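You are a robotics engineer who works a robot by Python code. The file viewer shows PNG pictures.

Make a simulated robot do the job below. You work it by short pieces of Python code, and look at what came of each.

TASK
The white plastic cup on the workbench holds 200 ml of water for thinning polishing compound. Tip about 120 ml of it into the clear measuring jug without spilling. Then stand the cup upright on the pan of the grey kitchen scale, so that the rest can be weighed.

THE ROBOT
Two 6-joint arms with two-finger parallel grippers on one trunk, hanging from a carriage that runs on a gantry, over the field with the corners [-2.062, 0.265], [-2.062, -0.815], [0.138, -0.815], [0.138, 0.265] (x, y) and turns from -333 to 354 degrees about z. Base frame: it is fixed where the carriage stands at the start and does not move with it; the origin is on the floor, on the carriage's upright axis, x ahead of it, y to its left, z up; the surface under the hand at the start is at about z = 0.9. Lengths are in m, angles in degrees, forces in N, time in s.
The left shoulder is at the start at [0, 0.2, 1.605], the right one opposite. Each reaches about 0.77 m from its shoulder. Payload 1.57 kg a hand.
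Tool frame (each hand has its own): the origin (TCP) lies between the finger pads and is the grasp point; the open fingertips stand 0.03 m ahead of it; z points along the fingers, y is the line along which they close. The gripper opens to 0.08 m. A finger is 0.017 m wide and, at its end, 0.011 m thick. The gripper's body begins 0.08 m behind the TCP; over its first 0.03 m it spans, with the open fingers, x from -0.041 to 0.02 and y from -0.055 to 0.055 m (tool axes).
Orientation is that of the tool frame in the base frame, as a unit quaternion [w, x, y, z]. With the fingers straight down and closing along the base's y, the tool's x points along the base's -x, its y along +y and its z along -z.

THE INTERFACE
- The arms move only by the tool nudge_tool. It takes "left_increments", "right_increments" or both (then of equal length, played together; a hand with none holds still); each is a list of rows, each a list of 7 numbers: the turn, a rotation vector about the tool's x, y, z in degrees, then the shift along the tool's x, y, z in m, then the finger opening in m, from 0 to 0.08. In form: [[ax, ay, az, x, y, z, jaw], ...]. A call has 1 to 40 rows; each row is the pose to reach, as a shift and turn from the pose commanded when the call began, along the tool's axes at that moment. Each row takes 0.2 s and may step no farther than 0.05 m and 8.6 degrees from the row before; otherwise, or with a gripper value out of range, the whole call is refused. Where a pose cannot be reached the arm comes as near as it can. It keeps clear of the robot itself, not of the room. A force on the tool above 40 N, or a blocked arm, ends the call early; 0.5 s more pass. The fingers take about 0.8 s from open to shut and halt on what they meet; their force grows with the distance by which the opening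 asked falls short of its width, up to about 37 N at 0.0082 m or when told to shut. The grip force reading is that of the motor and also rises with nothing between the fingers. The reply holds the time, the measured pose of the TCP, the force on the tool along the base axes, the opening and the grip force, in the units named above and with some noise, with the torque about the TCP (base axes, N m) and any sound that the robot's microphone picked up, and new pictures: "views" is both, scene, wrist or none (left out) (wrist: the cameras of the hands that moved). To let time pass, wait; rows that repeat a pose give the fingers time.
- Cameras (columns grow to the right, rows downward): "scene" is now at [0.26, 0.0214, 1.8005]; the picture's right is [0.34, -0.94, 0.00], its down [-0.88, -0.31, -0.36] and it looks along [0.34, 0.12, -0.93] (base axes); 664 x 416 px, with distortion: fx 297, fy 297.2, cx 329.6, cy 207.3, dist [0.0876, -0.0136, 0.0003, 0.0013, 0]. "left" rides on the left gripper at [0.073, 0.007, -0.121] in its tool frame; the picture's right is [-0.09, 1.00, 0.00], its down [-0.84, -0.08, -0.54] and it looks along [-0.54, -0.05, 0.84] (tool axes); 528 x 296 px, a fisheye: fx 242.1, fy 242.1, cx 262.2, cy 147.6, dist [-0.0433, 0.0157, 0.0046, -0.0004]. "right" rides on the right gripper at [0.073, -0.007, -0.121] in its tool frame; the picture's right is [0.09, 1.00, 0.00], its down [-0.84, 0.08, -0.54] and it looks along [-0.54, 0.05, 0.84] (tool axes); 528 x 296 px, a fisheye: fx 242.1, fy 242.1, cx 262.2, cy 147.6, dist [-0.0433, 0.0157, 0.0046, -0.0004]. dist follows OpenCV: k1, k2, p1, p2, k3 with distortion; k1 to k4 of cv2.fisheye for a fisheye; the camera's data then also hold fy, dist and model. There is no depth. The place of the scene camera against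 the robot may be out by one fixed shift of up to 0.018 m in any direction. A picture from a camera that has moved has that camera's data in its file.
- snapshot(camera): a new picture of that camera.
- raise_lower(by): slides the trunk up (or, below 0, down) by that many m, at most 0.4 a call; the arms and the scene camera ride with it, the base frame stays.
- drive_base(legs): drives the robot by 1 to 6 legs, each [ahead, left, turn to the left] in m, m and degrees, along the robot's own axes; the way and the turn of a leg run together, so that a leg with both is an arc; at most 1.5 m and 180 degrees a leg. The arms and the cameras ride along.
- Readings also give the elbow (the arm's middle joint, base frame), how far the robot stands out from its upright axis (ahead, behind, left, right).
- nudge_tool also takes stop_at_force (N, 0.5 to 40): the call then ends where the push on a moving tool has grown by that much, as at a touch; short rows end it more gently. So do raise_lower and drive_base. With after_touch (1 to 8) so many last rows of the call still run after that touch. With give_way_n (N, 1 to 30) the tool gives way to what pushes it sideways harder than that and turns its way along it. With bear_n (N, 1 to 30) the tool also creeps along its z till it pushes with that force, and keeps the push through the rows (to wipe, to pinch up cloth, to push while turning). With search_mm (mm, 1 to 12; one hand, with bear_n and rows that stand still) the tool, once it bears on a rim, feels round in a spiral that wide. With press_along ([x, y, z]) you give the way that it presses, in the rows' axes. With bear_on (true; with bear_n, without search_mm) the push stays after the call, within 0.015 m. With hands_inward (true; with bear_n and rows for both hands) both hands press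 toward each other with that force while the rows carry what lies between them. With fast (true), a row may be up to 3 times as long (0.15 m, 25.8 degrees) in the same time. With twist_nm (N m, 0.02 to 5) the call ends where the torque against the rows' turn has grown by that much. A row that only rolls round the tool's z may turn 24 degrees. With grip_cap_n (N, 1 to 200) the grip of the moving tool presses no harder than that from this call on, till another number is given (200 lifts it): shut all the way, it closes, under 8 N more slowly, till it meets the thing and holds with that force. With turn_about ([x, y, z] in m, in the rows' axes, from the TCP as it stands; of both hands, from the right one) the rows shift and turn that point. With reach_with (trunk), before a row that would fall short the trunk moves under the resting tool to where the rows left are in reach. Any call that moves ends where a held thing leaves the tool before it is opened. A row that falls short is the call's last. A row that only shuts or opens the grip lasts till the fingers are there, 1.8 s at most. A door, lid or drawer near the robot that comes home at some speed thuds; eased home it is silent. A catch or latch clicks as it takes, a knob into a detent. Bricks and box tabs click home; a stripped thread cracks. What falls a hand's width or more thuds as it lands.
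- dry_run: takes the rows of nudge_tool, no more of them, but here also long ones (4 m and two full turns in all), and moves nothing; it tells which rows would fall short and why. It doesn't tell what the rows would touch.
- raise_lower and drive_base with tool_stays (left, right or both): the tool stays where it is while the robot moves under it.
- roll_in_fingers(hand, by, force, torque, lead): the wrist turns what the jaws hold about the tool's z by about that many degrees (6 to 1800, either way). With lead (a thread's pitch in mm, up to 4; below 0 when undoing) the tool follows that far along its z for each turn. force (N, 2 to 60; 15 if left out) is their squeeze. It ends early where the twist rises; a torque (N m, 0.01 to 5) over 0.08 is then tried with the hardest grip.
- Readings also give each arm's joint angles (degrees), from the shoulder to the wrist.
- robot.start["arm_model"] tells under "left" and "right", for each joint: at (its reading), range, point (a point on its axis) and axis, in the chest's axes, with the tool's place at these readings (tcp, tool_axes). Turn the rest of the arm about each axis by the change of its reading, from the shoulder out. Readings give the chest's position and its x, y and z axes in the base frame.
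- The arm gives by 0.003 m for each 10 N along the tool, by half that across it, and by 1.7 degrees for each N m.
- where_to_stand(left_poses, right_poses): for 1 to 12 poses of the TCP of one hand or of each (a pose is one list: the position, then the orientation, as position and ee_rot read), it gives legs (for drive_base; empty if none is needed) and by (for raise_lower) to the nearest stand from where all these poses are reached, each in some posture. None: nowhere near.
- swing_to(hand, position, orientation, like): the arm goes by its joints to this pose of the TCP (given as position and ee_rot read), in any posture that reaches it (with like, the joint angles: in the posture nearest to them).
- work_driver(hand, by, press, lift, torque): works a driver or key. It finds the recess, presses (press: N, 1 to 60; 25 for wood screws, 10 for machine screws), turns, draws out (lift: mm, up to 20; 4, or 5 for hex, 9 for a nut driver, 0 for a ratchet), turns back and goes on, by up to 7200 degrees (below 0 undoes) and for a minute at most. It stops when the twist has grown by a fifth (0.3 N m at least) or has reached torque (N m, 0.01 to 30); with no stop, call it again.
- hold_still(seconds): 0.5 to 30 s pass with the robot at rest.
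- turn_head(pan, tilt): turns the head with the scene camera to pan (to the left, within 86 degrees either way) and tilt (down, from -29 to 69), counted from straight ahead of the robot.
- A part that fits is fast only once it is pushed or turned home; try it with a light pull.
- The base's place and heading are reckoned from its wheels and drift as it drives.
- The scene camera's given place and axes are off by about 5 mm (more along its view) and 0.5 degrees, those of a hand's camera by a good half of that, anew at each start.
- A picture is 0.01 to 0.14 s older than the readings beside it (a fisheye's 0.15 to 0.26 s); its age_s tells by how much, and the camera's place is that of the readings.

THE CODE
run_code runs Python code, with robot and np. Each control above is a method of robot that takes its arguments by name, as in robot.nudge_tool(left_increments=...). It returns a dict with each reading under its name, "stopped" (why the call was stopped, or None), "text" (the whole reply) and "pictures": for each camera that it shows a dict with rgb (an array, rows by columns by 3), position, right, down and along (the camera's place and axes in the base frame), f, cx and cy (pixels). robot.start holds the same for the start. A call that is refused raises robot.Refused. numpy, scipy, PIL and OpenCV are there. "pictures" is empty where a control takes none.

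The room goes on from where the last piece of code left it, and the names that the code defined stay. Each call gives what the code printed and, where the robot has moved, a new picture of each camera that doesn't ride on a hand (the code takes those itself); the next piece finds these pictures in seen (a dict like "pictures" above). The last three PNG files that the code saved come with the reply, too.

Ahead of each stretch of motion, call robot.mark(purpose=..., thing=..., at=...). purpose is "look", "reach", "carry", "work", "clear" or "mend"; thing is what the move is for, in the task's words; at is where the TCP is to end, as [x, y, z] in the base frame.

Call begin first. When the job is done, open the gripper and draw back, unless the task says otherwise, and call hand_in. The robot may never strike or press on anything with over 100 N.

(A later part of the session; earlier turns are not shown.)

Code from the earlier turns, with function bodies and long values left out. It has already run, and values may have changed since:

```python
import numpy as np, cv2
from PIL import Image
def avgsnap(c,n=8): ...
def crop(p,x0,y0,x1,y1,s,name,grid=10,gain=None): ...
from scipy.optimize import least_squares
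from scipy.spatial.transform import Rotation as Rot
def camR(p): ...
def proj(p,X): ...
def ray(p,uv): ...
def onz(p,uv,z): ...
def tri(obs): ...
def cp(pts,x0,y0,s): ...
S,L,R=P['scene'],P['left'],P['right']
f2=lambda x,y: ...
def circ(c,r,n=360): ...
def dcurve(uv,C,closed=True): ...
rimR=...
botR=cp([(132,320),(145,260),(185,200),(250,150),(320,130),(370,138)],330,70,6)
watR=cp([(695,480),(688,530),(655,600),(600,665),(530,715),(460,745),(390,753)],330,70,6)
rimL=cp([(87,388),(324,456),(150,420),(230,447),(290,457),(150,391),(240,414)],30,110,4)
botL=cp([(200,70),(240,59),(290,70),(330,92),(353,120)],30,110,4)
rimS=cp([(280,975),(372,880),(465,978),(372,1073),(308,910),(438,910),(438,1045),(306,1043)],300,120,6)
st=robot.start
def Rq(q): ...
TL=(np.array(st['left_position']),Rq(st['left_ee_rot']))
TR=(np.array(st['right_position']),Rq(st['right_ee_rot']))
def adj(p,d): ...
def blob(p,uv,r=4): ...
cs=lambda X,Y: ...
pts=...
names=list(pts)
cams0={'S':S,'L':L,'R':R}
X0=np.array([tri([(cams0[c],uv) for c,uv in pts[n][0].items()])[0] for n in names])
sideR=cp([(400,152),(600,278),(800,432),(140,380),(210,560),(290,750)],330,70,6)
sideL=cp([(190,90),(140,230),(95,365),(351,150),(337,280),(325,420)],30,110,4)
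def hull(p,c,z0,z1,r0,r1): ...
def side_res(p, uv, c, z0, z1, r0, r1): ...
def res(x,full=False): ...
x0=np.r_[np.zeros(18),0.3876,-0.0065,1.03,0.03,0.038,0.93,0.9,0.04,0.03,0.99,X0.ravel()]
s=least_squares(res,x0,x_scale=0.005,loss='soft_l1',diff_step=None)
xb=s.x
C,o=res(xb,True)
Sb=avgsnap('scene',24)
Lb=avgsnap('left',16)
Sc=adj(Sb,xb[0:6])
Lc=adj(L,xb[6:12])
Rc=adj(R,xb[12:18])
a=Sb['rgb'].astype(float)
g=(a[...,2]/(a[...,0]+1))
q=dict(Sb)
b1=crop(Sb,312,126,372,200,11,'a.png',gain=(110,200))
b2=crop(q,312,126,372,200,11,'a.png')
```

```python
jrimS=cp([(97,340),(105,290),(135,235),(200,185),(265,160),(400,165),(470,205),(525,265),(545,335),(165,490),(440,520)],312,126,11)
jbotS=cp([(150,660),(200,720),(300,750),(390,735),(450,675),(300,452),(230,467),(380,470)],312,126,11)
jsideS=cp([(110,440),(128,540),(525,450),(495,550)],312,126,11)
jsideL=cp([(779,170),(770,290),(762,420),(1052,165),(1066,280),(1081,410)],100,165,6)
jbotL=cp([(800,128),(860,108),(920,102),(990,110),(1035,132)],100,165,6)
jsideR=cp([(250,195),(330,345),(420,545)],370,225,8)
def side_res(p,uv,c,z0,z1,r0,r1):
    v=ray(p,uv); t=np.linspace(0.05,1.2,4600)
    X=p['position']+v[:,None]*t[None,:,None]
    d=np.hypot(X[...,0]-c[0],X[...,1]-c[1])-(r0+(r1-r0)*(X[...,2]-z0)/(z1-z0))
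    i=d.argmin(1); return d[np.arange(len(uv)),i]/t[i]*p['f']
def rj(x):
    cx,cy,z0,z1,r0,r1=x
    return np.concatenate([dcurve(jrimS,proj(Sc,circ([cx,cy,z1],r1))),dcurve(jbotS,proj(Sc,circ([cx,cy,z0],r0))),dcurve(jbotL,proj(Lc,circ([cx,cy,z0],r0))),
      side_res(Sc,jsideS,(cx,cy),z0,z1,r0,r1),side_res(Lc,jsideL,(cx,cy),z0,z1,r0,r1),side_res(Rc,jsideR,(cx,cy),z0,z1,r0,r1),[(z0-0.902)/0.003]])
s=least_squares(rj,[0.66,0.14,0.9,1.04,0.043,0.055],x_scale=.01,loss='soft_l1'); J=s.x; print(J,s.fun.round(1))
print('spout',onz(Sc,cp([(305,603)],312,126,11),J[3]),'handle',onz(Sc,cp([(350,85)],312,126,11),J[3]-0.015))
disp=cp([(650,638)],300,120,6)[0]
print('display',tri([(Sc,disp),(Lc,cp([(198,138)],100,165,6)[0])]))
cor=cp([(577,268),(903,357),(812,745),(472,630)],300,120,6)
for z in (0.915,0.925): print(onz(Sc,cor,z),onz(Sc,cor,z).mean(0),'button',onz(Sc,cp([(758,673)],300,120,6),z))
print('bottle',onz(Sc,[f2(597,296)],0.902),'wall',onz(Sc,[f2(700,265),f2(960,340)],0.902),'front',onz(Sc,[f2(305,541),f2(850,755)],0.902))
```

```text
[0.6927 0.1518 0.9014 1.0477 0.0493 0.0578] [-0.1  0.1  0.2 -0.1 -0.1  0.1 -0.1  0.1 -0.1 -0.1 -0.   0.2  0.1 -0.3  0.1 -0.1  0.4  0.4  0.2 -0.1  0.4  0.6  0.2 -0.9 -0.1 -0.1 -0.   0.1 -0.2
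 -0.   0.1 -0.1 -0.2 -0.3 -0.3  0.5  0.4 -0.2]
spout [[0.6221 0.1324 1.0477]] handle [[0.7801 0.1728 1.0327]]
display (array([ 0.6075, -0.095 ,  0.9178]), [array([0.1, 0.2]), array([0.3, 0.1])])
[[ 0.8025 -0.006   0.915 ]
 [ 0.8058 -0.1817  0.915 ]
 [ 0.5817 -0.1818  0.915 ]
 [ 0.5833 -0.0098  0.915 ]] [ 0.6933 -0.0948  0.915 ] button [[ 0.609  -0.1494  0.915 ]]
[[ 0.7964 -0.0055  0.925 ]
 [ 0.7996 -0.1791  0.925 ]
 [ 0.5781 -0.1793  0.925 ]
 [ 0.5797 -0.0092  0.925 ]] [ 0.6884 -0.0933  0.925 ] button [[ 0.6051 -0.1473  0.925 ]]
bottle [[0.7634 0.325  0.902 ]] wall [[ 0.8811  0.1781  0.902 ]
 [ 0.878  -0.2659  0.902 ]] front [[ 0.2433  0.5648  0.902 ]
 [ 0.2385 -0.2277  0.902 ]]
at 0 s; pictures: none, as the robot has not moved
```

```python
AM=st['arm_model']; IDX=[0,1,3,4,5,6]
def fk(h,q,pts=False):
    m=AM[h]; Rm=np.eye(3); t=np.zeros(3); out=[]
    for k,i in enumerate(IDX):
        p=np.array(m['point'][i]); out.append(Rm@p+t)
        Ri=Rot.from_rotvec(np.array(m['axis'][i])*np.radians(q[k]-m['at'][i])).as_matrix()
        t=t+Rm@(p-Ri@p); Rm=Rm@Ri
    p=Rm@np.array(m['tcp'])+t; Rt=Rm@np.array(m['tool_axes']).T
    return (p,Rt,out) if pts else (p,Rt)
def ik(h,p,Rt,q0,chest):
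    def f(q):
        a,b=fk(h,q); return np.r_[(a+chest-p)*1000,Rot.from_matrix(b@Rt.T).as_rotvec()*300,(q-q0)*0.002]
    s=least_squares(f,np.array(q0,float),method='lm'); return s.x,np.linalg.norm(s.fun[:6])
def ori(psi,phi):
    a,b=np.radians([psi,phi]); z=np.array([np.cos(a)*np.cos(b),np.sin(a)*np.cos(b),-np.sin(b)]); y=np.array([-np.sin(a),np.cos(a),0])
    return np.c_[np.cross(y,z),y,z]
def rot(ax,deg): return Rot.from_rotvec(np.array(ax,float)/np.linalg.norm(ax)*np.radians(deg)).as_matrix()
def hd(psi): return np.array([np.cos(np.radians(psi)),np.sin(np.radians(psi)),0])
CUP=np.array([0.386,-0.005]); G=np.r_[CUP,0.992]
np.set_printoptions(precision=3)
for phi in (25,30):
  for dz in (0,-0.1,-0.18):
    ch=np.array([0,0,1.605+dz])
    for back in (0.08,0):
        Rt=ori(27,phi); print('grasp',phi,dz,back,*ik('right',G-back*Rt[:,2],Rt,[-27,0,70,0,-20,0],ch))
phi=30
for ch in ([0.12,0.05,1.425],[0.12,0.12,1.425],[0.12,0.18,1.425]):
    ch=np.array(ch); print(ch)
    for psi in (0,10,20,30):
        q=[-20,20,70,0,-30,0]; o=[]
        for th in (0,45,70):
            Rp=rot(hd(psi),-th); lip=np.r_[J[:2],1.085]-0.02*hd(psi+90)
            p=lip-Rp@(0.037*hd(psi+90)+[0,0,0.041]); 
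            if th==0: p[2]=1.10;p-=0.04*hd(psi+90)
            q,e=ik('right',p,Rp@ori(psi,phi),q,ch); o.append((q.round(0),round(e,1)))
        print('  pour',psi,o)
    for psi in (-10,0,10): print('  scale',psi,*ik('right',np.array([0.695,-0.094,0.976]),ori(psi,phi),[0,20,50,0,-10,0],ch))
```

```text
grasp 25 0 0.08 [-26.309  -6.256  55.283  -2.268  15.977   1.892] 0.00011968658872102465
grasp 25 0 0 [-26.543  18.031  14.375  -0.773  30.843   0.46 ] 21.443567957112148
grasp 25 -0.1 0.08 [-26.308 -18.676  95.406   3.074 -11.754  -3.297] 8.081838106804424e-05
grasp 25 -0.1 0 [-26.528  -2.545  71.982   5.479  -4.465  -5.657] 0.00024903077707051055
grasp 25 -0.18 0.08 [-26.308 -21.789 117.348   1.234 -30.572  -1.348] 7.84156805479905e-05
grasp 25 -0.18 0 [-26.528  -7.572  97.6     1.01  -25.038  -1.108] 4.881811242246092e-05
grasp 30 0 0.08 [-26.36   -8.354  65.378 -10.546   3.02   10.217] 0.0007921670864770925
grasp 30 0 0 [-26.554  19.35   14.375  -0.873  25.478   0.562] 10.831517677220358
grasp 30 -0.1 0.08 [-26.359 -17.866 100.821   1.422 -22.969  -1.624] 5.6456205703364955e-05
grasp 30 -0.1 0 [-26.547  -2.455  76.57    1.605 -14.127  -1.778] 2.5178102690131835e-05
grasp 30 -0.18 0.08 [-26.359 -19.34  121.371   0.831 -42.041  -0.931] 9.159296781387234e-05
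grasp 30 -0.18 0 [-26.547  -6.209 100.479   0.699 -34.279  -0.798] 6.0934642919286395e-05
[0.12  0.05  1.425]
  pour 0 [(array([-28.,  33.,  71., -32., -52.,  36.]), np.float64(0.0)), (array([-39.,  55.,  14., -78., -56.,  52.]), np.float64(9.1)), (array([-41.,  55.,  14., -87., -64.,  36.]), np.float64(29.8))]
  pour 10 [(array([-23.,  34.,  69., -17., -45.,  19.]), np.float64(0.0)), (array([-36.,  47.,  31., -73., -47.,  38.]), np.float64(0.0)), (array([-38.,  53.,  14., -93., -55.,  38.]), np.float64(12.6))]
  pour 20 [(array([-19.,  37.,  63.,   2., -40.,  -2.]), np.float64(0.0)), (array([-32.,  41.,  42., -63., -36.,  22.]), np.float64(0.0)), (array([-35.,  50.,  21., -96., -43.,  35.]), np.float64(0.0))]
  pour 30 [(array([-15.,  43.,  52.,  22., -38., -25.]), np.float64(0.0)), (array([-27.,  40.,  45., -49., -25.,   4.]), np.float64(0.0)), (array([-31.,  42.,  37., -90., -29.,  23.]), np.float64(0.0))]
  scale -10 [-13.136  27.96   49.231 -47.562 -27.452  56.21 ] 0.0004115257385549921
  scale 0 [ -8.318  25.264  53.93  -20.754 -20.702  23.706] 0.0001753976196909664
  scale 10 [ -3.247  25.133  54.162  17.066 -20.3   -19.445] 0.000136956066996104
[0.12  0.12  1.425]
  pour 0 [(array([-20.,  27.,  81., -22., -52.,  24.]), np.float64(0.0)), (array([-32.,  38.,  49., -67., -56.,  30.]), np.float64(0.0)), (array([-35.,  49.,  23., -88., -62.,  33.]), np.float64(0.0))]
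  pour 10 [(array([-14.,  29.,  78.,  -5., -47.,   6.]), np.float64(0.0)), (array([-28.,  33.,  58., -59., -45.,  17.]), np.float64(0.0)), (array([-32.,  38.,  46., -83., -50.,  18.]), np.float64(0.0))]
  pour 20 [(array([-10.,  33.,  71.,  12., -45., -14.]), np.float64(0.0)), (array([-24.,  32.,  61., -46., -34.,   1.]), np.float64(0.0)), (array([-28.,  33.,  54., -77., -36.,   9.]), np.float64(0.0))]
  pour 30 [(array([ -6.,  39.,  59.,  30., -45., -35.]), np.float64(0.0)), (array([-19.,  32.,  60., -25., -25., -22.]), np.float64(0.0)), (array([-23.,  31.,  57., -68., -23.,  -3.]), np.float64(0.0))]
  scale -10 [ -2.9    25.1    54.21  -30.004 -22.744  34.577] 0.0002439922606059043
  scale 0 [  2.173  24.226  55.697   5.499 -20.033  -6.25 ] 5.1831128249027865e-05
  scale 10 [  7.182  25.809  53.005  37.771 -24.686 -43.932] 0.0003105108965836804
[0.12  0.18  1.425]
  pour 0 [(array([-11.,  24.,  87., -12., -52.,  13.]), np.float64(0.0)), (array([-25.,  30.,  64., -60., -52.,  18.]), np.float64(0.0)), (array([-29.,  34.,  52., -81., -57.,  16.]), np.float64(0.0))]
  pour 10 [(array([ -6.,  27.,  82.,   5., -49.,  -5.]), np.float64(0.0)), (array([-20.,  27.,  69., -49., -42.,   5.]), np.float64(0.0)), (array([-25.,  29.,  61., -76., -44.,   7.]), np.float64(0.0))]
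  pour 20 [(array([ -2.,  32.,  73.,  21., -48., -24.]), np.float64(0.0)), (array([-16.,  27.,  70., -33., -32., -14.]), np.float64(0.0)), (array([-20.,  27.,  65., -67., -31.,  -4.]), np.float64(0.0))]
  pour 30 [(array([  1.,  39.,  60.,  36., -49., -43.]), np.float64(0.0)), (array([-11.,  28.,  67.,  -7., -26., -42.]), np.float64(0.0)), (array([-15.,  26.,  66., -48., -18., -24.]), np.float64(0.0))]
  scale -10 [  6.047  25.561  53.425 -10.383 -19.344  11.793] 8.302191576916298e-05
  scale 0 [ 11.078  26.161  52.397  27.357 -21.228 -31.335] 0.00024117222161948465
  scale 10 [ 15.783  29.444  46.59   51.729 -28.671 -61.614] 0.0004705394300979172
at 0 s; pictures: none, as the robot has not moved
```

```python
from scipy.spatial.transform import Slerp
last=dict(st)
def pose(h,r=None):
    r=r or last; return np.array(r[h+'_position']),Rq(r[h+'_ee_rot']).as_matrix()
def rows(h,traj,base=None):
    p0,R0=base or pose(h); out=[]
    for p,Rt,j in traj:
        out.append([*np.degrees(Rot.from_matrix(R0.T@Rt).as_rotvec()),*(R0.T@(p-p0)),float(j)])
    return [[float(v) for v in r] for r in out]
def steps(traj,base):
    T=[base]+[t[:2] for t in traj]
    return max(np.linalg.norm(a[0]-b[0]) for a,b in zip(T,T[1:])),max(np.degrees(Rot.from_matrix(a[1].T@b[1]).magnitude()) for a,b in zip(T,T[1:]))
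def bez(Ps,t):
    Ps=[np.array(p,float) for p in Ps]
    while len(Ps)>1: Ps=[a+(b-a)*t for a,b in zip(Ps,Ps[1:])]
    return Ps[0]
ease=lambda t: 0.5-0.5*np.cos(np.pi*t)
def path(Ps,R0,R1,n,jaw,e=ease):
    sl=Slerp([0,1],Rot.from_matrix([R0,R1]))
    return [(bez(Ps,e(t)),sl(min(1,e(t))).as_matrix(),jaw) for t in np.linspace(0,1,n+1)[1:]]
def handpts(jaw=0.08):
    o=[]
    for z in np.linspace(-0.08,0.03,12):
        for sx in(-.0085,.0085):
            for sy in (-1,1):
                for th in (0,0.011 if z>0.005 else 0.018): o.append([sx,sy*(jaw/2+th),z])
    for x in np.linspace(-0.041,0.02,4):
        for y in np.linspace(-.06,.06,7):
            for z in (-0.08,-0.11,-0.15): o.append([x,y,z])
    for x in (0.055,0.095):
        for y in (-0.03,0.02):
            for z in (-0.105,-0.145): o.append([x,y,z])
    return np.array(o)
def conedist(X,c,z0,z1,r0,r1):
    z=np.clip(X[:,2],z0,z1); dr=np.hypot(X[:,0]-c[0],X[:,1]-c[1])-(r0+(r1-r0)*(z-z0)/(z1-z0))
    return np.hypot(np.maximum(dr,0),X[:,2]-z).min()
def show(r):
    for k in ['stopped','t','right_position','right_ee_rot','right_wrist_force','right_wrist_torque','right_grip_width','right_gripper_force','right_joint angles','left_position','left_joint angles','robot x, y, heading','chest position']: print(k,r.get(k))
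pr,Rr=pose('right'); pl,Rl=pose('left')
Rpre=ori(27,34); pre=G-0.09*Rpre[:,2]
tr=path([pr,[0.315,-0.115,1.015],pre],Rr,Rpre,15,0.08)
tl=path([pl,[0.33,0.2,1.12],[0.28,0.2,1.23]],Rl,ori(0,20),15,0.08)
print(steps(tr,(pr,Rr)),steps(tl,(pl,Rl)))
q=np.array([-11.6,38,17,0,-55,11.6]); ql=np.array([0,-6.5,78.8,0,-43.6,0]); ch=np.array([0,0,1.605])
for (p,Rt,j),(p2,R2,_) in zip(tr,tl):
    X=p+handpts()@Rt.T; q,e=ik('right',p,Rt,q,ch); ql,e2=ik('left',p2,R2,ql,ch)
    print(p,round(conedist(X,CUP,.934,1.033,.029,.037),3),round(X[:,2].min(),3),q.round(0),round(e,1),ql.round(0))
print(robot.dry_run(right_increments=rows('right',tr),left_increments=rows('left',tl))['text'])
```

```text
(np.float64(0.011850976030328014), np.float64(6.448496255423205)) (np.float64(0.024385023094930486), np.float64(4.315816139255704))
[ 0.376 -0.121  1.001] 0.021 0.971 [-12.  33.  28.   0. -60.  12.] 0.0 [ -0.  -7.  80.  -0. -44.   0.]
[ 0.372 -0.12   1.002] 0.021 0.971 [-12.  28.  39.   0. -64.  11.] 0.0 [ -0.  -8.  82.  -0. -44.   0.]
[ 0.366 -0.119  1.003] 0.022 0.972 [-12.  22.  49.   0. -66.  10.] 0.0 [ -0. -10.  86.  -0. -44.   0.]
[ 0.359 -0.117  1.006] 0.023 0.973 [-13.  16.  59.   1. -65.   8.] 0.0 [ -0. -12.  91.  -0. -43.   0.]
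[ 0.351 -0.114  1.008] 0.025 0.975 [-13.  10.  67.   1. -63.   7.] 0.0 [  0. -15.  96.   0. -42.  -0.]
[ 0.342 -0.109  1.012] 0.026 0.978 [-14.   4.  74.   1. -59.   5.] 0.0 [  0. -18. 102.   0. -40.  -0.]
[ 0.335 -0.102  1.016] 0.025 0.982 [-15.  -1.  78.   2. -53.   3.] 0.0 [  0. -21. 107.   0. -38.  -0.]
[ 0.329 -0.093  1.02 ] 0.024 0.987 [-17.  -5.  81.   3. -45.   1.] 0.0 [  0. -25. 112.   0. -35.  -0.]
[ 0.324 -0.083  1.025] 0.023 0.993 [-18.  -8.  82.   3. -38.  -1.] 0.0 [  0. -28. 116.   0. -32.  -0.]
[ 0.321 -0.073  1.029] 0.022 0.999 [-20. -10.  82.   4. -30.  -2.] 0.0 [  0. -31. 119.   0. -29.  -0.]
[ 0.32  -0.062  1.034] 0.021 1.005 [-22. -11.  80.   4. -23.  -3.] 0.0 [  0. -34. 122.   1. -25.  -1.]
[ 0.319 -0.053  1.037] 0.021 1.011 [-24. -11.  79.   4. -17.  -4.] 0.0 [  0. -36. 124.   1. -22.  -1.]
[ 0.319 -0.045  1.04 ] 0.022 1.015 [-25. -11.  77.   4. -12.  -4.] 0.0 [  0. -38. 126.   1. -20.  -1.]
[ 0.319 -0.041  1.042] 0.023 1.018 [-26. -11.  76.   4.  -9.  -4.] 0.0 [  0. -39. 127.   1. -18.  -1.]
[ 0.32  -0.039  1.042] 0.023 1.019 [-26. -11.  75.   4.  -8.  -4.] 0.0 [  0. -39. 127.   1. -18.  -1.]
right hand would fall short: row 2, 3, 4, 5, 6, 7, 8, 9, 10, 11, 12, 13, 14, 15 (row 2: joint 5 at its end (1 is at the shoulder); short by 0.006 m and 2.0 degrees; another posture of the arm reaches the last pose; with reach_with the robot looks for a place from which the rows are in reach)
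at 0 s; pictures: scene
```

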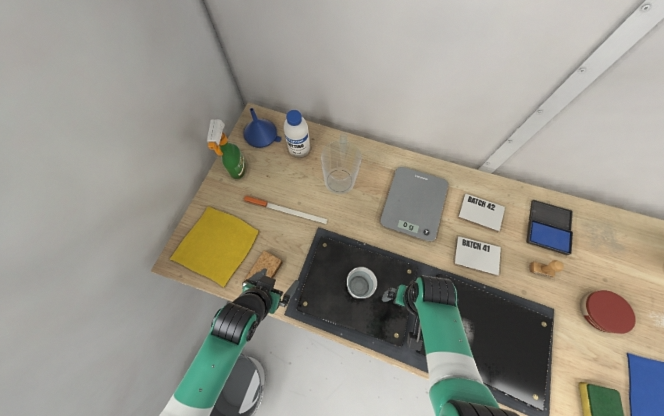

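```python
q0=np.array([-11.65,37.97,17.03,0,-55,11.65]); q1,_=ik('right',pre,Rpre,[-26,-11,75,4,-8,-4],ch)
off=pr-(fk('right',q0)[0]+ch)
tr=[]
for t in np.linspace(0,1,17)[1:]:
    s_=ease(t); w=np.array([s_**2.2,s_,1-(1-s_)**1.15,s_,s_**1.1,s_])
    q=q0+(q1-q0)*w; p,Rt=fk('right',q); p=p+ch+off*(1-s_); tr.append((p,Rt,0.08))
    X=p+handpts()@Rt.T
    print(p,round(conedist(X,CUP,.934,1.033,.029,.037),3),round(X[:,2].min(),3),q.round(0))
tl=path([pl,[0.33,0.2,1.12],[0.28,0.2,1.23]],Rl,ori(0,20),16,0.08)
print(steps(tr,(pr,Rr)))
print(robot.dry_run(right_increments=rows('right',tr),left_increments=rows('left',tl))['text'])
```

```text
[ 0.378 -0.121  0.999] 0.021 0.969 [-12.  37.  18.   0. -55.  11.]
[ 0.38  -0.12   0.996] 0.021 0.965 [-12.  36.  20.   0. -54.  11.]
[ 0.383 -0.119  0.991] 0.019 0.959 [-12.  34.  23.   0. -52.  10.]
[ 0.387 -0.116  0.985] 0.018 0.953 [-12.  31.  27.   1. -49.   9.]
[ 0.39  -0.112  0.981] 0.015 0.948 [-12.  27.  32.   1. -46.   8.]
[ 0.393 -0.107  0.978] 0.011 0.945 [-13.  23.  37.   1. -42.   7.]
[ 0.393 -0.1    0.979] 0.004 0.945 [-14.  18.  43.   2. -38.   5.]
[ 0.391 -0.091  0.984] 0.0 0.95 [-15.  13.  49.   2. -33.   4.]
[ 0.385 -0.082  0.991] 0.0 0.959 [-16.   9.  55.   2. -28.   2.]
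[ 0.376 -0.071  1.002] 0.0 0.971 [-18.   4.  60.   3. -24.   1.]
[ 0.365 -0.062  1.013] 0.0 0.984 [-20.  -0.  65.   3. -19.  -1.]
[ 0.353 -0.053  1.024] 0.0 0.996 [-22.  -4.  69.   3. -16.  -2.]
[ 0.34  -0.046  1.033] 0.0 1.007 [-24.  -7.  72.   3. -12.  -3.]
[ 0.33  -0.042  1.039] 0.012 1.014 [-25.  -9.  74.   4. -10.  -3.]
[ 0.322 -0.039  1.042] 0.02 1.018 [-26. -11.  75.   4.  -8.  -4.]
[ 0.32  -0.039  1.042] 0.023 1.019 [-26. -11.  75.   4.  -8.  -4.]
(np.float64(0.01868768087838617), np.float64(6.315285041340087))
every row is in reach
at 0 s; pictures: scene
```

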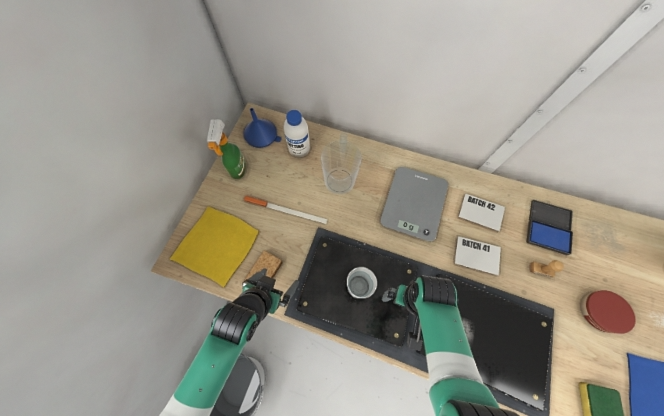

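```python
tr=[]
for t in np.linspace(0,1,17)[1:]:
    s_=ease(t); w=np.array([s_**3.2,1-(1-s_)**1.3,1-(1-s_)**1.7,s_,0.1*s_+0.9*s_**2.0,s_])
    q=q0+(q1-q0)*w; p,Rt=fk('right',q); p=p+ch+off*(1-s_); tr.append((p,Rt,0.08))
    X=p+handpts()@Rt.T
    print(p,round(conedist(X,CUP,.934,1.033,.029,.037),3),round(X[:,2].min(),3),q.round(0))
print(steps(tr,(pr,Rr)))
print(robot.dry_run(right_increments=rows('right',tr),left_increments=rows('left',tl))['text'])
```

```text
[ 0.378 -0.121  0.999] 0.021 0.969 [-12.  37.  18.   0. -55.  11.]
[ 0.378 -0.121  0.996] 0.021 0.965 [-12.  36.  21.   0. -55.  11.]
[ 0.378 -0.12   0.991] 0.021 0.959 [-12.  33.  25.   0. -54.  10.]
[ 0.377 -0.119  0.985] 0.021 0.953 [-12.  29.  31.   1. -53.   9.]
[ 0.375 -0.118  0.98 ] 0.022 0.947 [-12.  24.  37.   1. -52.   8.]
[ 0.371 -0.117  0.977] 0.022 0.943 [-12.  19.  44.   1. -50.   7.]
[ 0.367 -0.114  0.977] 0.021 0.943 [-12.  14.  51.   2. -46.   5.]
[ 0.361 -0.109  0.98 ] 0.02 0.946 [-13.   9.  57.   2. -42.   4.]
[ 0.355 -0.102  0.986] 0.015 0.953 [-14.   4.  63.   2. -37.   2.]
[ 0.348 -0.093  0.995] 0.01 0.963 [-16.  -0.  67.   3. -32.   1.]
[ 0.34  -0.082  1.005] 0.008 0.975 [-18.  -4.  71.   3. -26.  -1.]
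[ 0.333 -0.07   1.016] 0.01 0.988 [-21.  -7.  73.   3. -20.  -2.]
[ 0.327 -0.058  1.026] 0.013 1.0 [-23.  -9.  74.   3. -15.  -3.]
[ 0.322 -0.049  1.035] 0.018 1.009 [-25. -10.  75.   4. -11.  -3.]
[ 0.32  -0.042  1.04 ] 0.022 1.016 [-26. -11.  75.   4.  -9.  -4.]
[ 0.32  -0.039  1.042] 0.023 1.019 [-26. -11.  75.   4.  -8.  -4.]
(np.float64(0.01764614510722553), np.float64(6.265862011002411))
every row is in reach
at 0 s; pictures: scene
```

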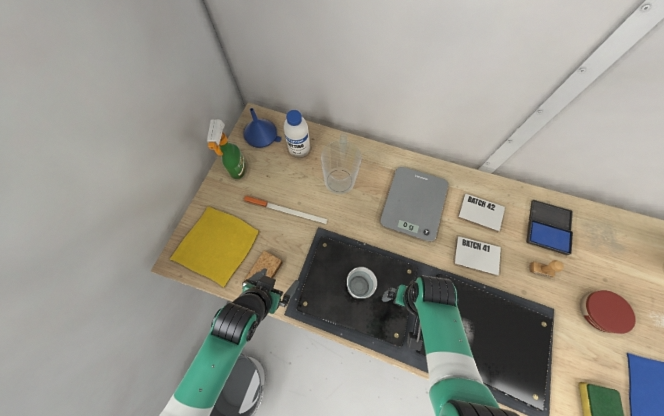

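```python
HP=handpts()
ss=ease(np.linspace(0,1,17)[1:])
def mk(c):
    c=c.reshape(2,6); return [bez([q0,q0+(q1-q0)/3+c[0],q0+2*(q1-q0)/3+c[1],q1],s_) for s_ in ss]
def cost(c):
    o=[c*0.02]; Ps=[pr]
    for q,s_ in zip(mk(c),ss):
        p,Rt=fk('right',q); p=p+ch+off*(1-s_); X=p+HP@Rt.T; Ps.append(p)
        o.append([max(0,0.02-conedist(X,CUP,.934,1.033,.029,.037))*500,max(0,0.964-X[:,2].min())*300,max(0,-54.7-q[4])*5,q[3]*0.05])
    o.append(np.diff(Ps,2,axis=0).ravel()*100)
    return np.concatenate(o)
s=least_squares(cost,np.zeros(12)); tr=[]
for q,s_ in zip(mk(s.x),ss):
    p,Rt=fk('right',q); p=p+ch+off*(1-s_); tr.append((p,Rt,0.08)); X=p+HP@Rt.T
    print(p,round(conedist(X,CUP,.934,1.033,.029,.037),3),round(X[:,2].min(),3),q.round(0))
print(steps(tr,(pr,Rr)))
print(robot.dry_run(right_increments=rows('right',tr),left_increments=rows('left',tl))['text'])
```

```text
[ 0.38  -0.121  1.   ] 0.021 0.969 [-12.  37.  18.  -0. -55.  11.]
[ 0.387 -0.121  0.998] 0.021 0.967 [-12.  35.  22.  -0. -54.  10.]
[ 0.394 -0.12   0.996] 0.022 0.965 [-11.  32.  28.  -0. -53.   8.]
[ 0.4   -0.12   0.995] 0.022 0.964 [-11.  28.  35.  -0. -52.   6.]
[ 0.401 -0.12   0.995] 0.021 0.964 [-12.  23.  43.  -1. -50.   3.]
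[ 0.396 -0.119  0.996] 0.021 0.964 [-12.  17.  51.  -1. -48.  -1.]
[ 0.385 -0.116  0.997] 0.02 0.964 [-13.  12.  58.  -1. -46.  -4.]
[ 0.372 -0.111  1.   ] 0.022 0.965 [-14.   6.  64.  -1. -43.  -7.]
[ 0.358 -0.104  1.003] 0.02 0.968 [-15.   1.  69.  -1. -39.  -9.]
[ 0.345 -0.094  1.007] 0.02 0.972 [-17.  -3.  73.  -1. -34. -10.]
[ 0.335 -0.082  1.012] 0.021 0.979 [-19.  -6.  75.  -0. -28.  -9.]
[ 0.328 -0.069  1.019] 0.02 0.988 [-21.  -8.  75.   1. -23.  -8.]
[ 0.324 -0.057  1.027] 0.02 0.998 [-23. -10.  76.   2. -17.  -7.]
[ 0.321 -0.047  1.035] 0.021 1.008 [-25. -11.  75.   3. -12.  -6.]
[ 0.32  -0.041  1.04 ] 0.023 1.016 [-26. -11.  75.   4.  -9.  -4.]
[ 0.32  -0.039  1.042] 0.023 1.019 [-26. -11.  75.   4.  -8.  -4.]
(np.float64(0.01675235503933813), np.float64(5.812564879316851))
every row is in reach
at 0 s; pictures: scene
```

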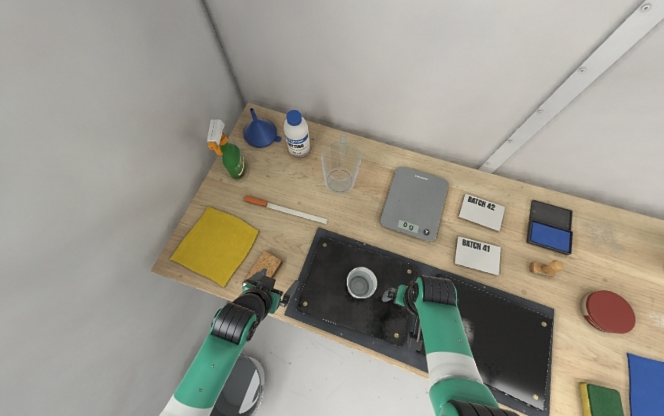

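```python
robot.mark(purpose='reach',thing='white plastic cup',at=[float(v) for v in pre])
last=robot.nudge_tool(right_increments=rows('right',tr),left_increments=rows('left',tl)); show(last)
if last['stopped'] is None and np.linalg.norm(pose('right')[0]-pre)<0.006:
    last=robot.raise_lower(by=-0.17,tool_stays='right'); print(last['text'])
P1={c:avgsnap(c) for c in ['scene','left','right']}
for c in ['left','right']:
    im=Image.fromarray(P1[c]['rgb']); im.resize((im.width*2,im.height*2),Image.LANCZOS).save(c+'.png')
```

```text
stopped None
t 3.8
right_position [0.3187, -0.0394, 1.0421]
right_ee_rot [0.454, -0.206, 0.86, 0.108]
right_wrist_force [-0.1, 0.2, 0.3]
right_wrist_torque [0.01, 0.02, -0.03]
right_grip_width 0.0801
right_gripper_force 0.1
right_joint angles [-26.5, -11.1, 0.0, 75.3, 1.7, -8.4, -2.0]
left_position [0.2792, 0.201, 1.2299]
left_joint angles [0.3, -39.1, 0.0, 127.2, 0.3, -18.2, -0.4]
robot x, y, heading [-0.0023, -0.0019, 0.1]
chest position [0.001, -0.001, 1.606]
t: 6.9
left_position: [0.28, 0.201, 1.0615]
left_ee_rot: [0.574, -0.001, 0.819, 0.001]
left_wrist_force: [-0.8, -0.2, -0.3]
left_wrist_torque: [0.01, -0.02, -0.02]
left_grip_width: 0.08
left_gripper_force: 0.0
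left_joint angles: [0.1, -39.0, 0.0, 127.2, -0.1, -18.2, 0.1]
left_elbow: [-0.1642, 0.2004, 1.179]
right_position: [0.319, -0.0393, 1.0423]
right_ee_rot: [0.455, -0.206, 0.86, 0.108]
right_wrist_force: [-1.2, 0.2, 0.5]
right_wrist_torque: [0.0, -0.02, 0.01]
right_grip_width: 0.0801
right_gripper_force: 0.0
right_joint angles: [-26.5, -18.3, 0.0, 124.0, 0.4, -50.0, -0.6]
right_elbow: [-0.0573, -0.2265, 1.1395]
trunk travel left (down, up): [-0.435, 0.201]
robot x, y, heading: [-0.0023, -0.0019, 0.1]
stands out: [0.369, 0.222, 0.263, 0.29]
chest position: [0.0005, -0.0004, 1.4372]
chest axes: [[1.0, 0.0, 0.0], [0.0, 1.0, 0.0], [0.0, 0.0, 1.0]]
head pan, tilt: [19.6, 68.8]
at 7 s; pictures: scene, left.png, right.png
```

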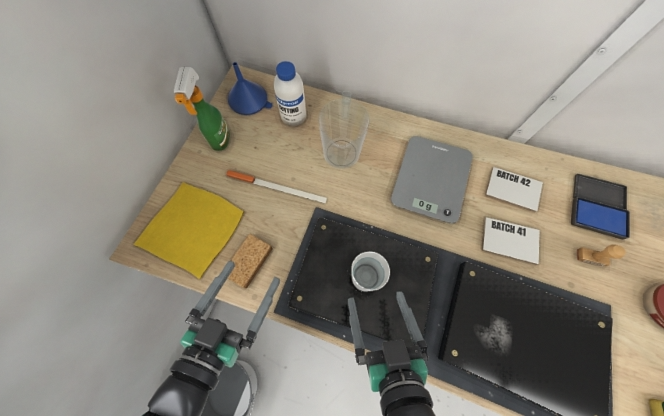

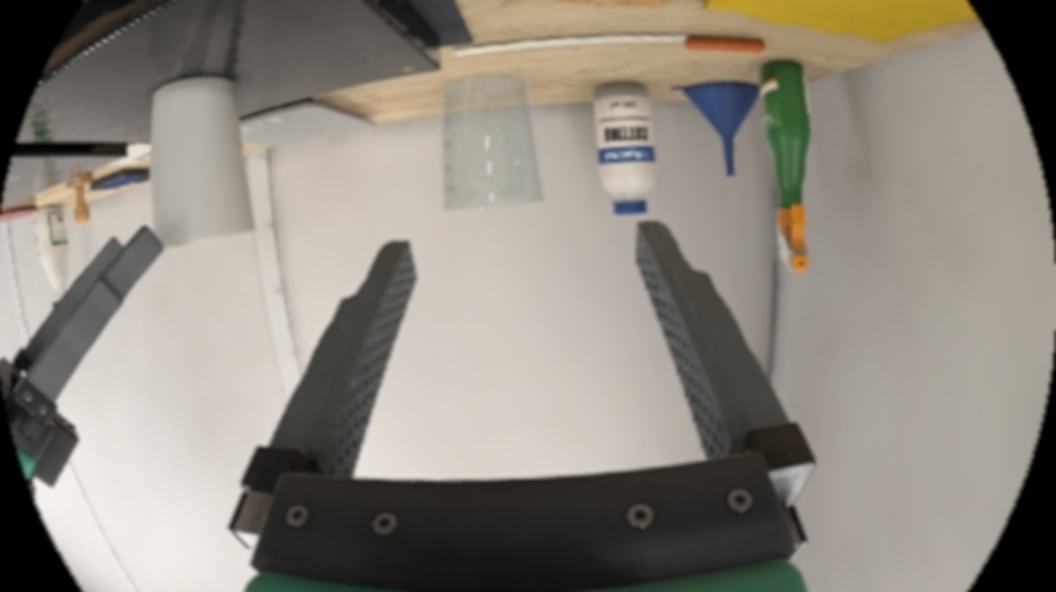

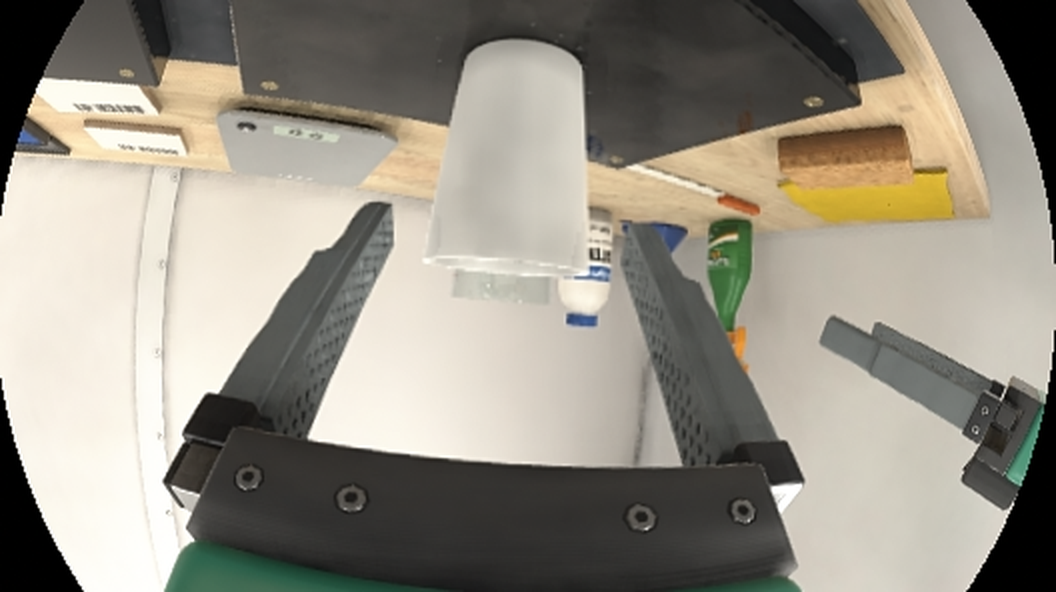

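```python
st1=dict(last)
DD={'scene':xb[0:6],'left':xb[6:12],'right':xb[12:18]}
def cal(p,c): return adj(p,DD[c])
def overlay(p,curves,x0,y0,x1,y1,s,name,gain=None):
    b=crop(p,x0,y0,x1,y1,s,name,gain=gain)
    for X in curves:
        for u in proj(p,X): cv2.circle(b,tuple(int(v) for v in np.round((u-[x0-.5,y0-.5])*s)),1,(255,0,0),-1)
    Image.fromarray(b).save(name); return b
cv_=[circ([.3859,-.005,1.0329],.0367,48),circ([.3859,-.005,.934],.029,48),circ([J[0],J[1],J[3]],J[5],48),circ([J[0],J[1],J[2]],J[4],48)]
overlay(cal(P1['right'],'right'),cv_,195,10,315,160,7,'a.png')
overlay(cal(P1['left'],'left'),cv_,60,25,290,135,5,'b.png')
overlay(cal(P1['scene'],'scene'),[cv_[0],circ([.3859,-.005,1.0],.0326,24)],340,243,400,303,16,'c.png');
```

```text
at 7 s; pictures: a.png, b.png, c.png
```

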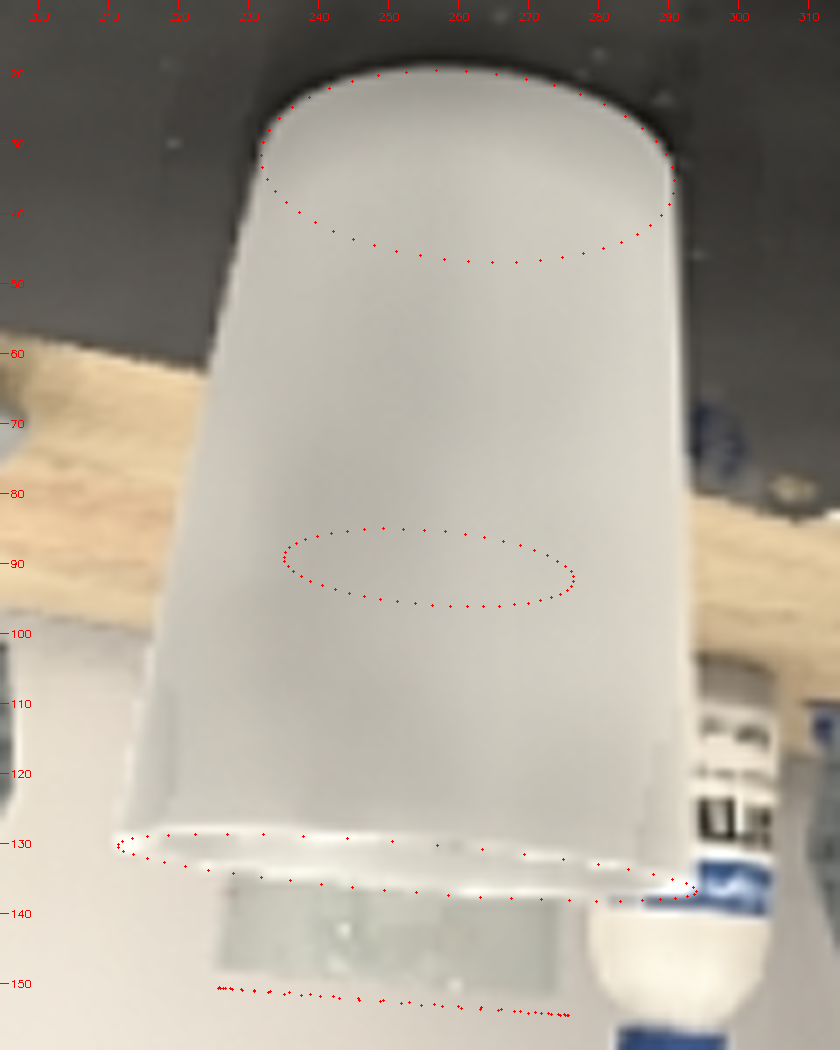

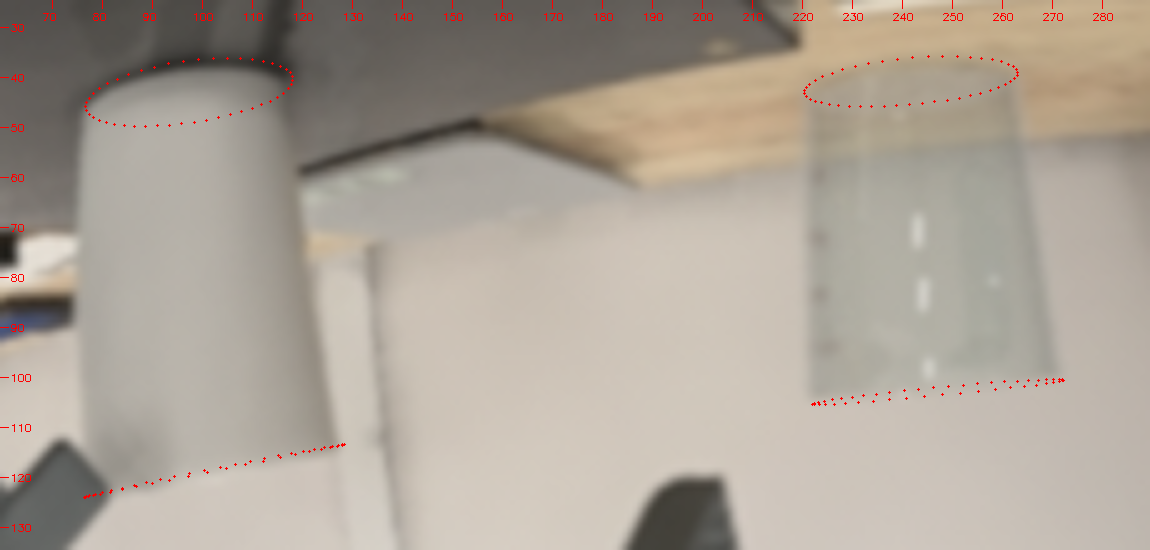

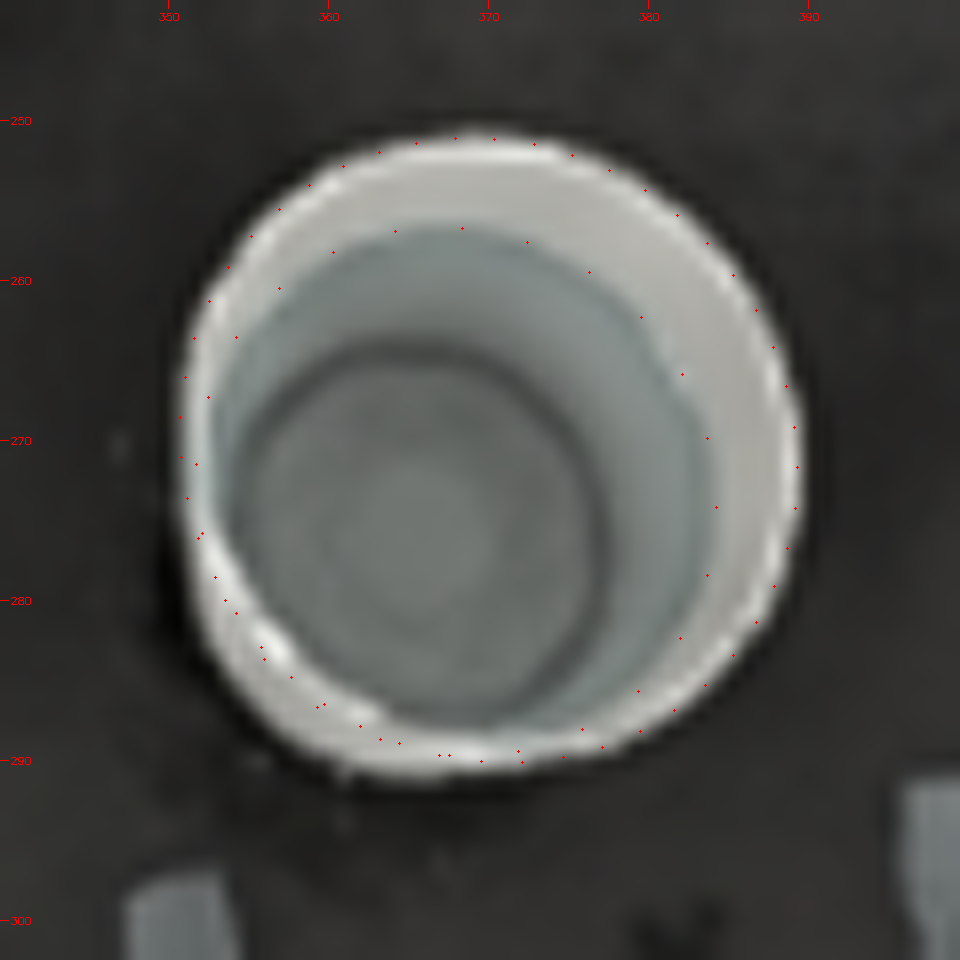

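```python
pr,Rr=pose('right'); G=np.array([0.3859,-0.005,0.992]); RG=ori(27,30)
tr=path([pr,G],Rr,RG,8,0.08)+[(G,RG,0.08),(G,RG,0.0)]
robot.mark(purpose='reach',thing='white plastic cup',at=[float(v) for v in G])
last=robot.nudge_tool(right_increments=rows('right',tr),grip_cap_n=12); print(last['text'])
P2={c:avgsnap(c) for c in ['scene','left','right']}; st2=dict(last)
overlay(cal(P2['right'],'right'),cv_[:2],150,0,380,240,4,'a.png');
```

```text
t: 10.1
left_position: [0.2809, 0.1996, 1.0608]
left_ee_rot: [0.573, -0.001, 0.82, 0.001]
left_wrist_force: [0.1, 0.6, -0.1]
left_mean force: [0.05, 0.03, 0.0]
left_wrist_torque: [0.02, -0.02, 0.01]
left_grip_width: 0.08
left_gripper_force: 0.0
left_joint angles: [0.0, -39.0, 0.0, 127.0, -0.6, -18.1, 0.6]
left_elbow: [-0.1654, 0.2012, 1.1793]
right_position: [0.3866, -0.0038, 0.9923]
right_ee_rot: [0.488, -0.202, 0.841, 0.116]
right_wrist_force: [-1.0, 0.0, 0.5]
right_mean force: [-0.07, 0.01, 0.22]
right_wrist_torque: [-0.01, -0.01, 0.0]
right_grip_width: 0.0686
right_gripper_force: 10.9
right_joint angles: [-26.6, -5.8, 0.0, 97.4, 0.5, -31.5, -0.7]
right_elbow: [0.0003, -0.1965, 1.1309]
right joints allow a turn about the tool's z of: [170.0, -170.0]
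trunk travel left (down, up): [-0.435, 0.201]
robot x, y, heading: [-0.0023, -0.0019, 0.1]
stands out: [0.434, 0.222, 0.263, 0.284]
chest position: [0.0005, -0.0004, 1.4373]
chest axes: [[1.0, 0.0, 0.0], [0.0, 1.0, 0.0], [0.0, 0.0, 1.0]]
head pan, tilt: [19.6, 68.8]
at 10 s; pictures: scene, a.png
```

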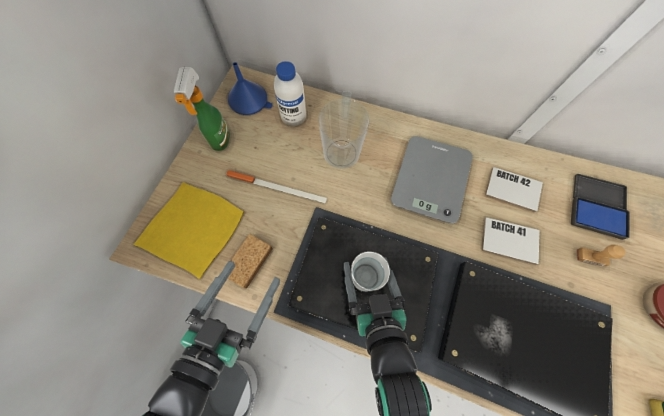

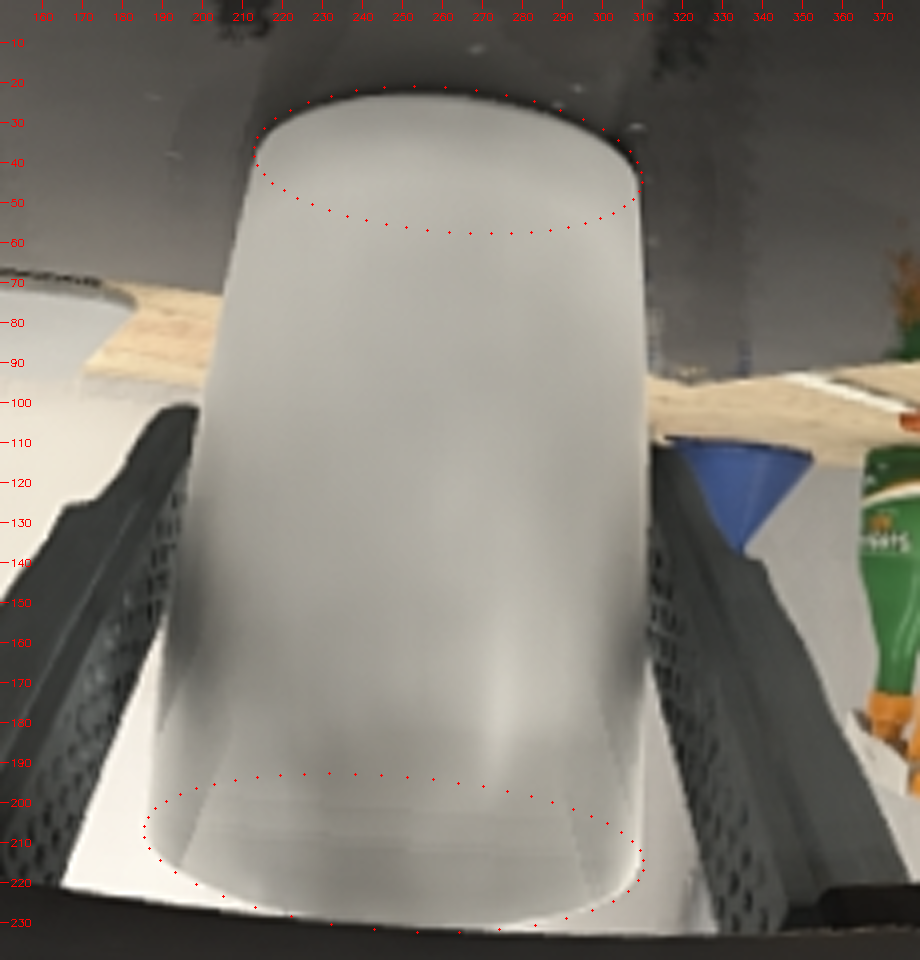

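```python
def Vret(th,ri0,ri1,H,head=0.0):
    z=(np.arange(400)+.5)/400*H; r=ri0+(ri1-ri0)*z/H; t=np.radians(th)
    # liquid where z cos - u sin <= H cos - ri1 sin + head
    u0=((z-H)*np.cos(t)+ri1*np.sin(t)-head)/np.sin(t); k=np.clip(u0/r,-1,1)
    return (r*r*(np.arccos(k)-k*np.sqrt(1-k*k))).mean()*H*1e6
def Vlev(h,ri0,ri1,H):
    r=ri0+(ri1-ri0)*h/H; return np.pi*h*(ri0**2+ri0*r+r*r)/3*1e6
from scipy.optimize import brentq
for g in [(0.0285,0.036,0.097),(0.028,0.0355,0.096),(0.029,0.0365,0.098)]:
    print(g,'level200',round(brentq(lambda h:Vlev(h,*g)-200,0,.1),4),'level80',round(brentq(lambda h:Vlev(h,*g)-80,0,.1),4),[(V,round(brentq(lambda t:Vret(t,*g)-V,5,89),1)) for V in (200,150,100,90,80,70,60)])
pr,Rr=pose('right')
p1=np.array([0.425,-0.025,1.065]); R1=ori(22,30)
tr=path([pr,pr+[0,0,0.055],p1],Rr,R1,9,0.0,e=ease)
tr=[(p,Slerp([0,1],Rot.from_matrix([Rr,R1]))(ease(t)**2).as_matrix(),0.0) for (p,_,_),t in zip(tr,np.linspace(0,1,10)[1:])]+[(p1,R1,0.0)]*4
print(ik('right',p1,R1,[-26,-6,97,0,-31,0],np.array([0,0,1.437])))
d=robot.dry_run(right_increments=rows('right',tr))['text']; print(d)
if d.startswith('every'):
    robot.mark(purpose='carry',thing='white plastic cup',at=[float(v) for v in p1])
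    last=robot.nudge_tool(right_increments=rows('right',tr)); print(last['text'])
    P3={c:avgsnap(c) for c in ['scene','left','right']}; st3=dict(last)
    pg,Rg=pose('right',st2); cupT=[ (X-pg)@Rg for X in cv_[:2]]
    p,Rt=pose('right'); overlay(cal(P3['right'],'right'),[p+X@Rt.T for X in cupT],150,0,380,240,4,'a.png');
```

```text
(0.0285, 0.036, 0.097) level200 0.0659 level80 0.029 [(200, 41.8), (150, 53.1), (100, 61.6), (90, 63.3), (80, 65.0), (70, 66.8), (60, 68.6)]
(0.028, 0.0355, 0.096) level200 0.0676 level80 0.0299 [(200, 39.5), (150, 51.9), (100, 60.9), (90, 62.7), (80, 64.4), (70, 66.3), (60, 68.2)]
(0.029, 0.0365, 0.098) level200 0.0642 level80 0.0281 [(200, 43.8), (150, 54.1), (100, 62.2), (90, 63.8), (80, 65.5), (70, 67.3), (60, 69.1)]
(array([-22.574,  -0.424, 109.088,  -0.659, -48.673,   0.729]), np.float64(4.062019105268108e-05))
every row is in reach
t: 12.8
left_position: [0.2805, 0.1995, 1.0607]
left_ee_rot: [0.573, -0.001, 0.82, 0.001]
left_wrist_force: [-0.3, 0.0, 0.4]
left_mean force: [-0.03, 0.16, -0.2]
left_wrist_torque: [0.01, 0.03, -0.01]
left_grip_width: 0.08
left_gripper_force: 0.0
left_joint angles: [-0.1, -39.1, 0.0, 127.0, -0.7, -18.0, 0.7]
left_elbow: [-0.1654, 0.2012, 1.1793]
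right_position: [0.4246, -0.0255, 1.0655]
right_ee_rot: [0.491, -0.164, 0.85, 0.095]
right_wrist_force: [-0.3, -0.6, -2.9]
right_mean force: [-0.06, -0.22, -2.15]
right_wrist_torque: [-0.01, 0.02, -0.02]
right_grip_width: 0.0685
right_gripper_force: 10.8
right_joint angles: [-22.6, -0.5, 0.0, 109.4, -0.7, -48.9, 0.8]
right_elbow: [0.0269, -0.1892, 1.1333]
right joints allow a turn about the tool's z of: [170.0, -170.0]
trunk travel left (down, up): [-0.435, 0.201]
robot x, y, heading: [-0.0023, -0.0019, 0.1]
stands out: [0.469, 0.222, 0.263, 0.282]
chest position: [0.0004, -0.0004, 1.4373]
chest axes: [[1.0, 0.0, -0.0001], [0.0, 1.0, 0.0], [0.0001, 0.0, 1.0]]
head pan, tilt: [19.6, 68.8]
at 13 s; pictures: scene, a.png
```

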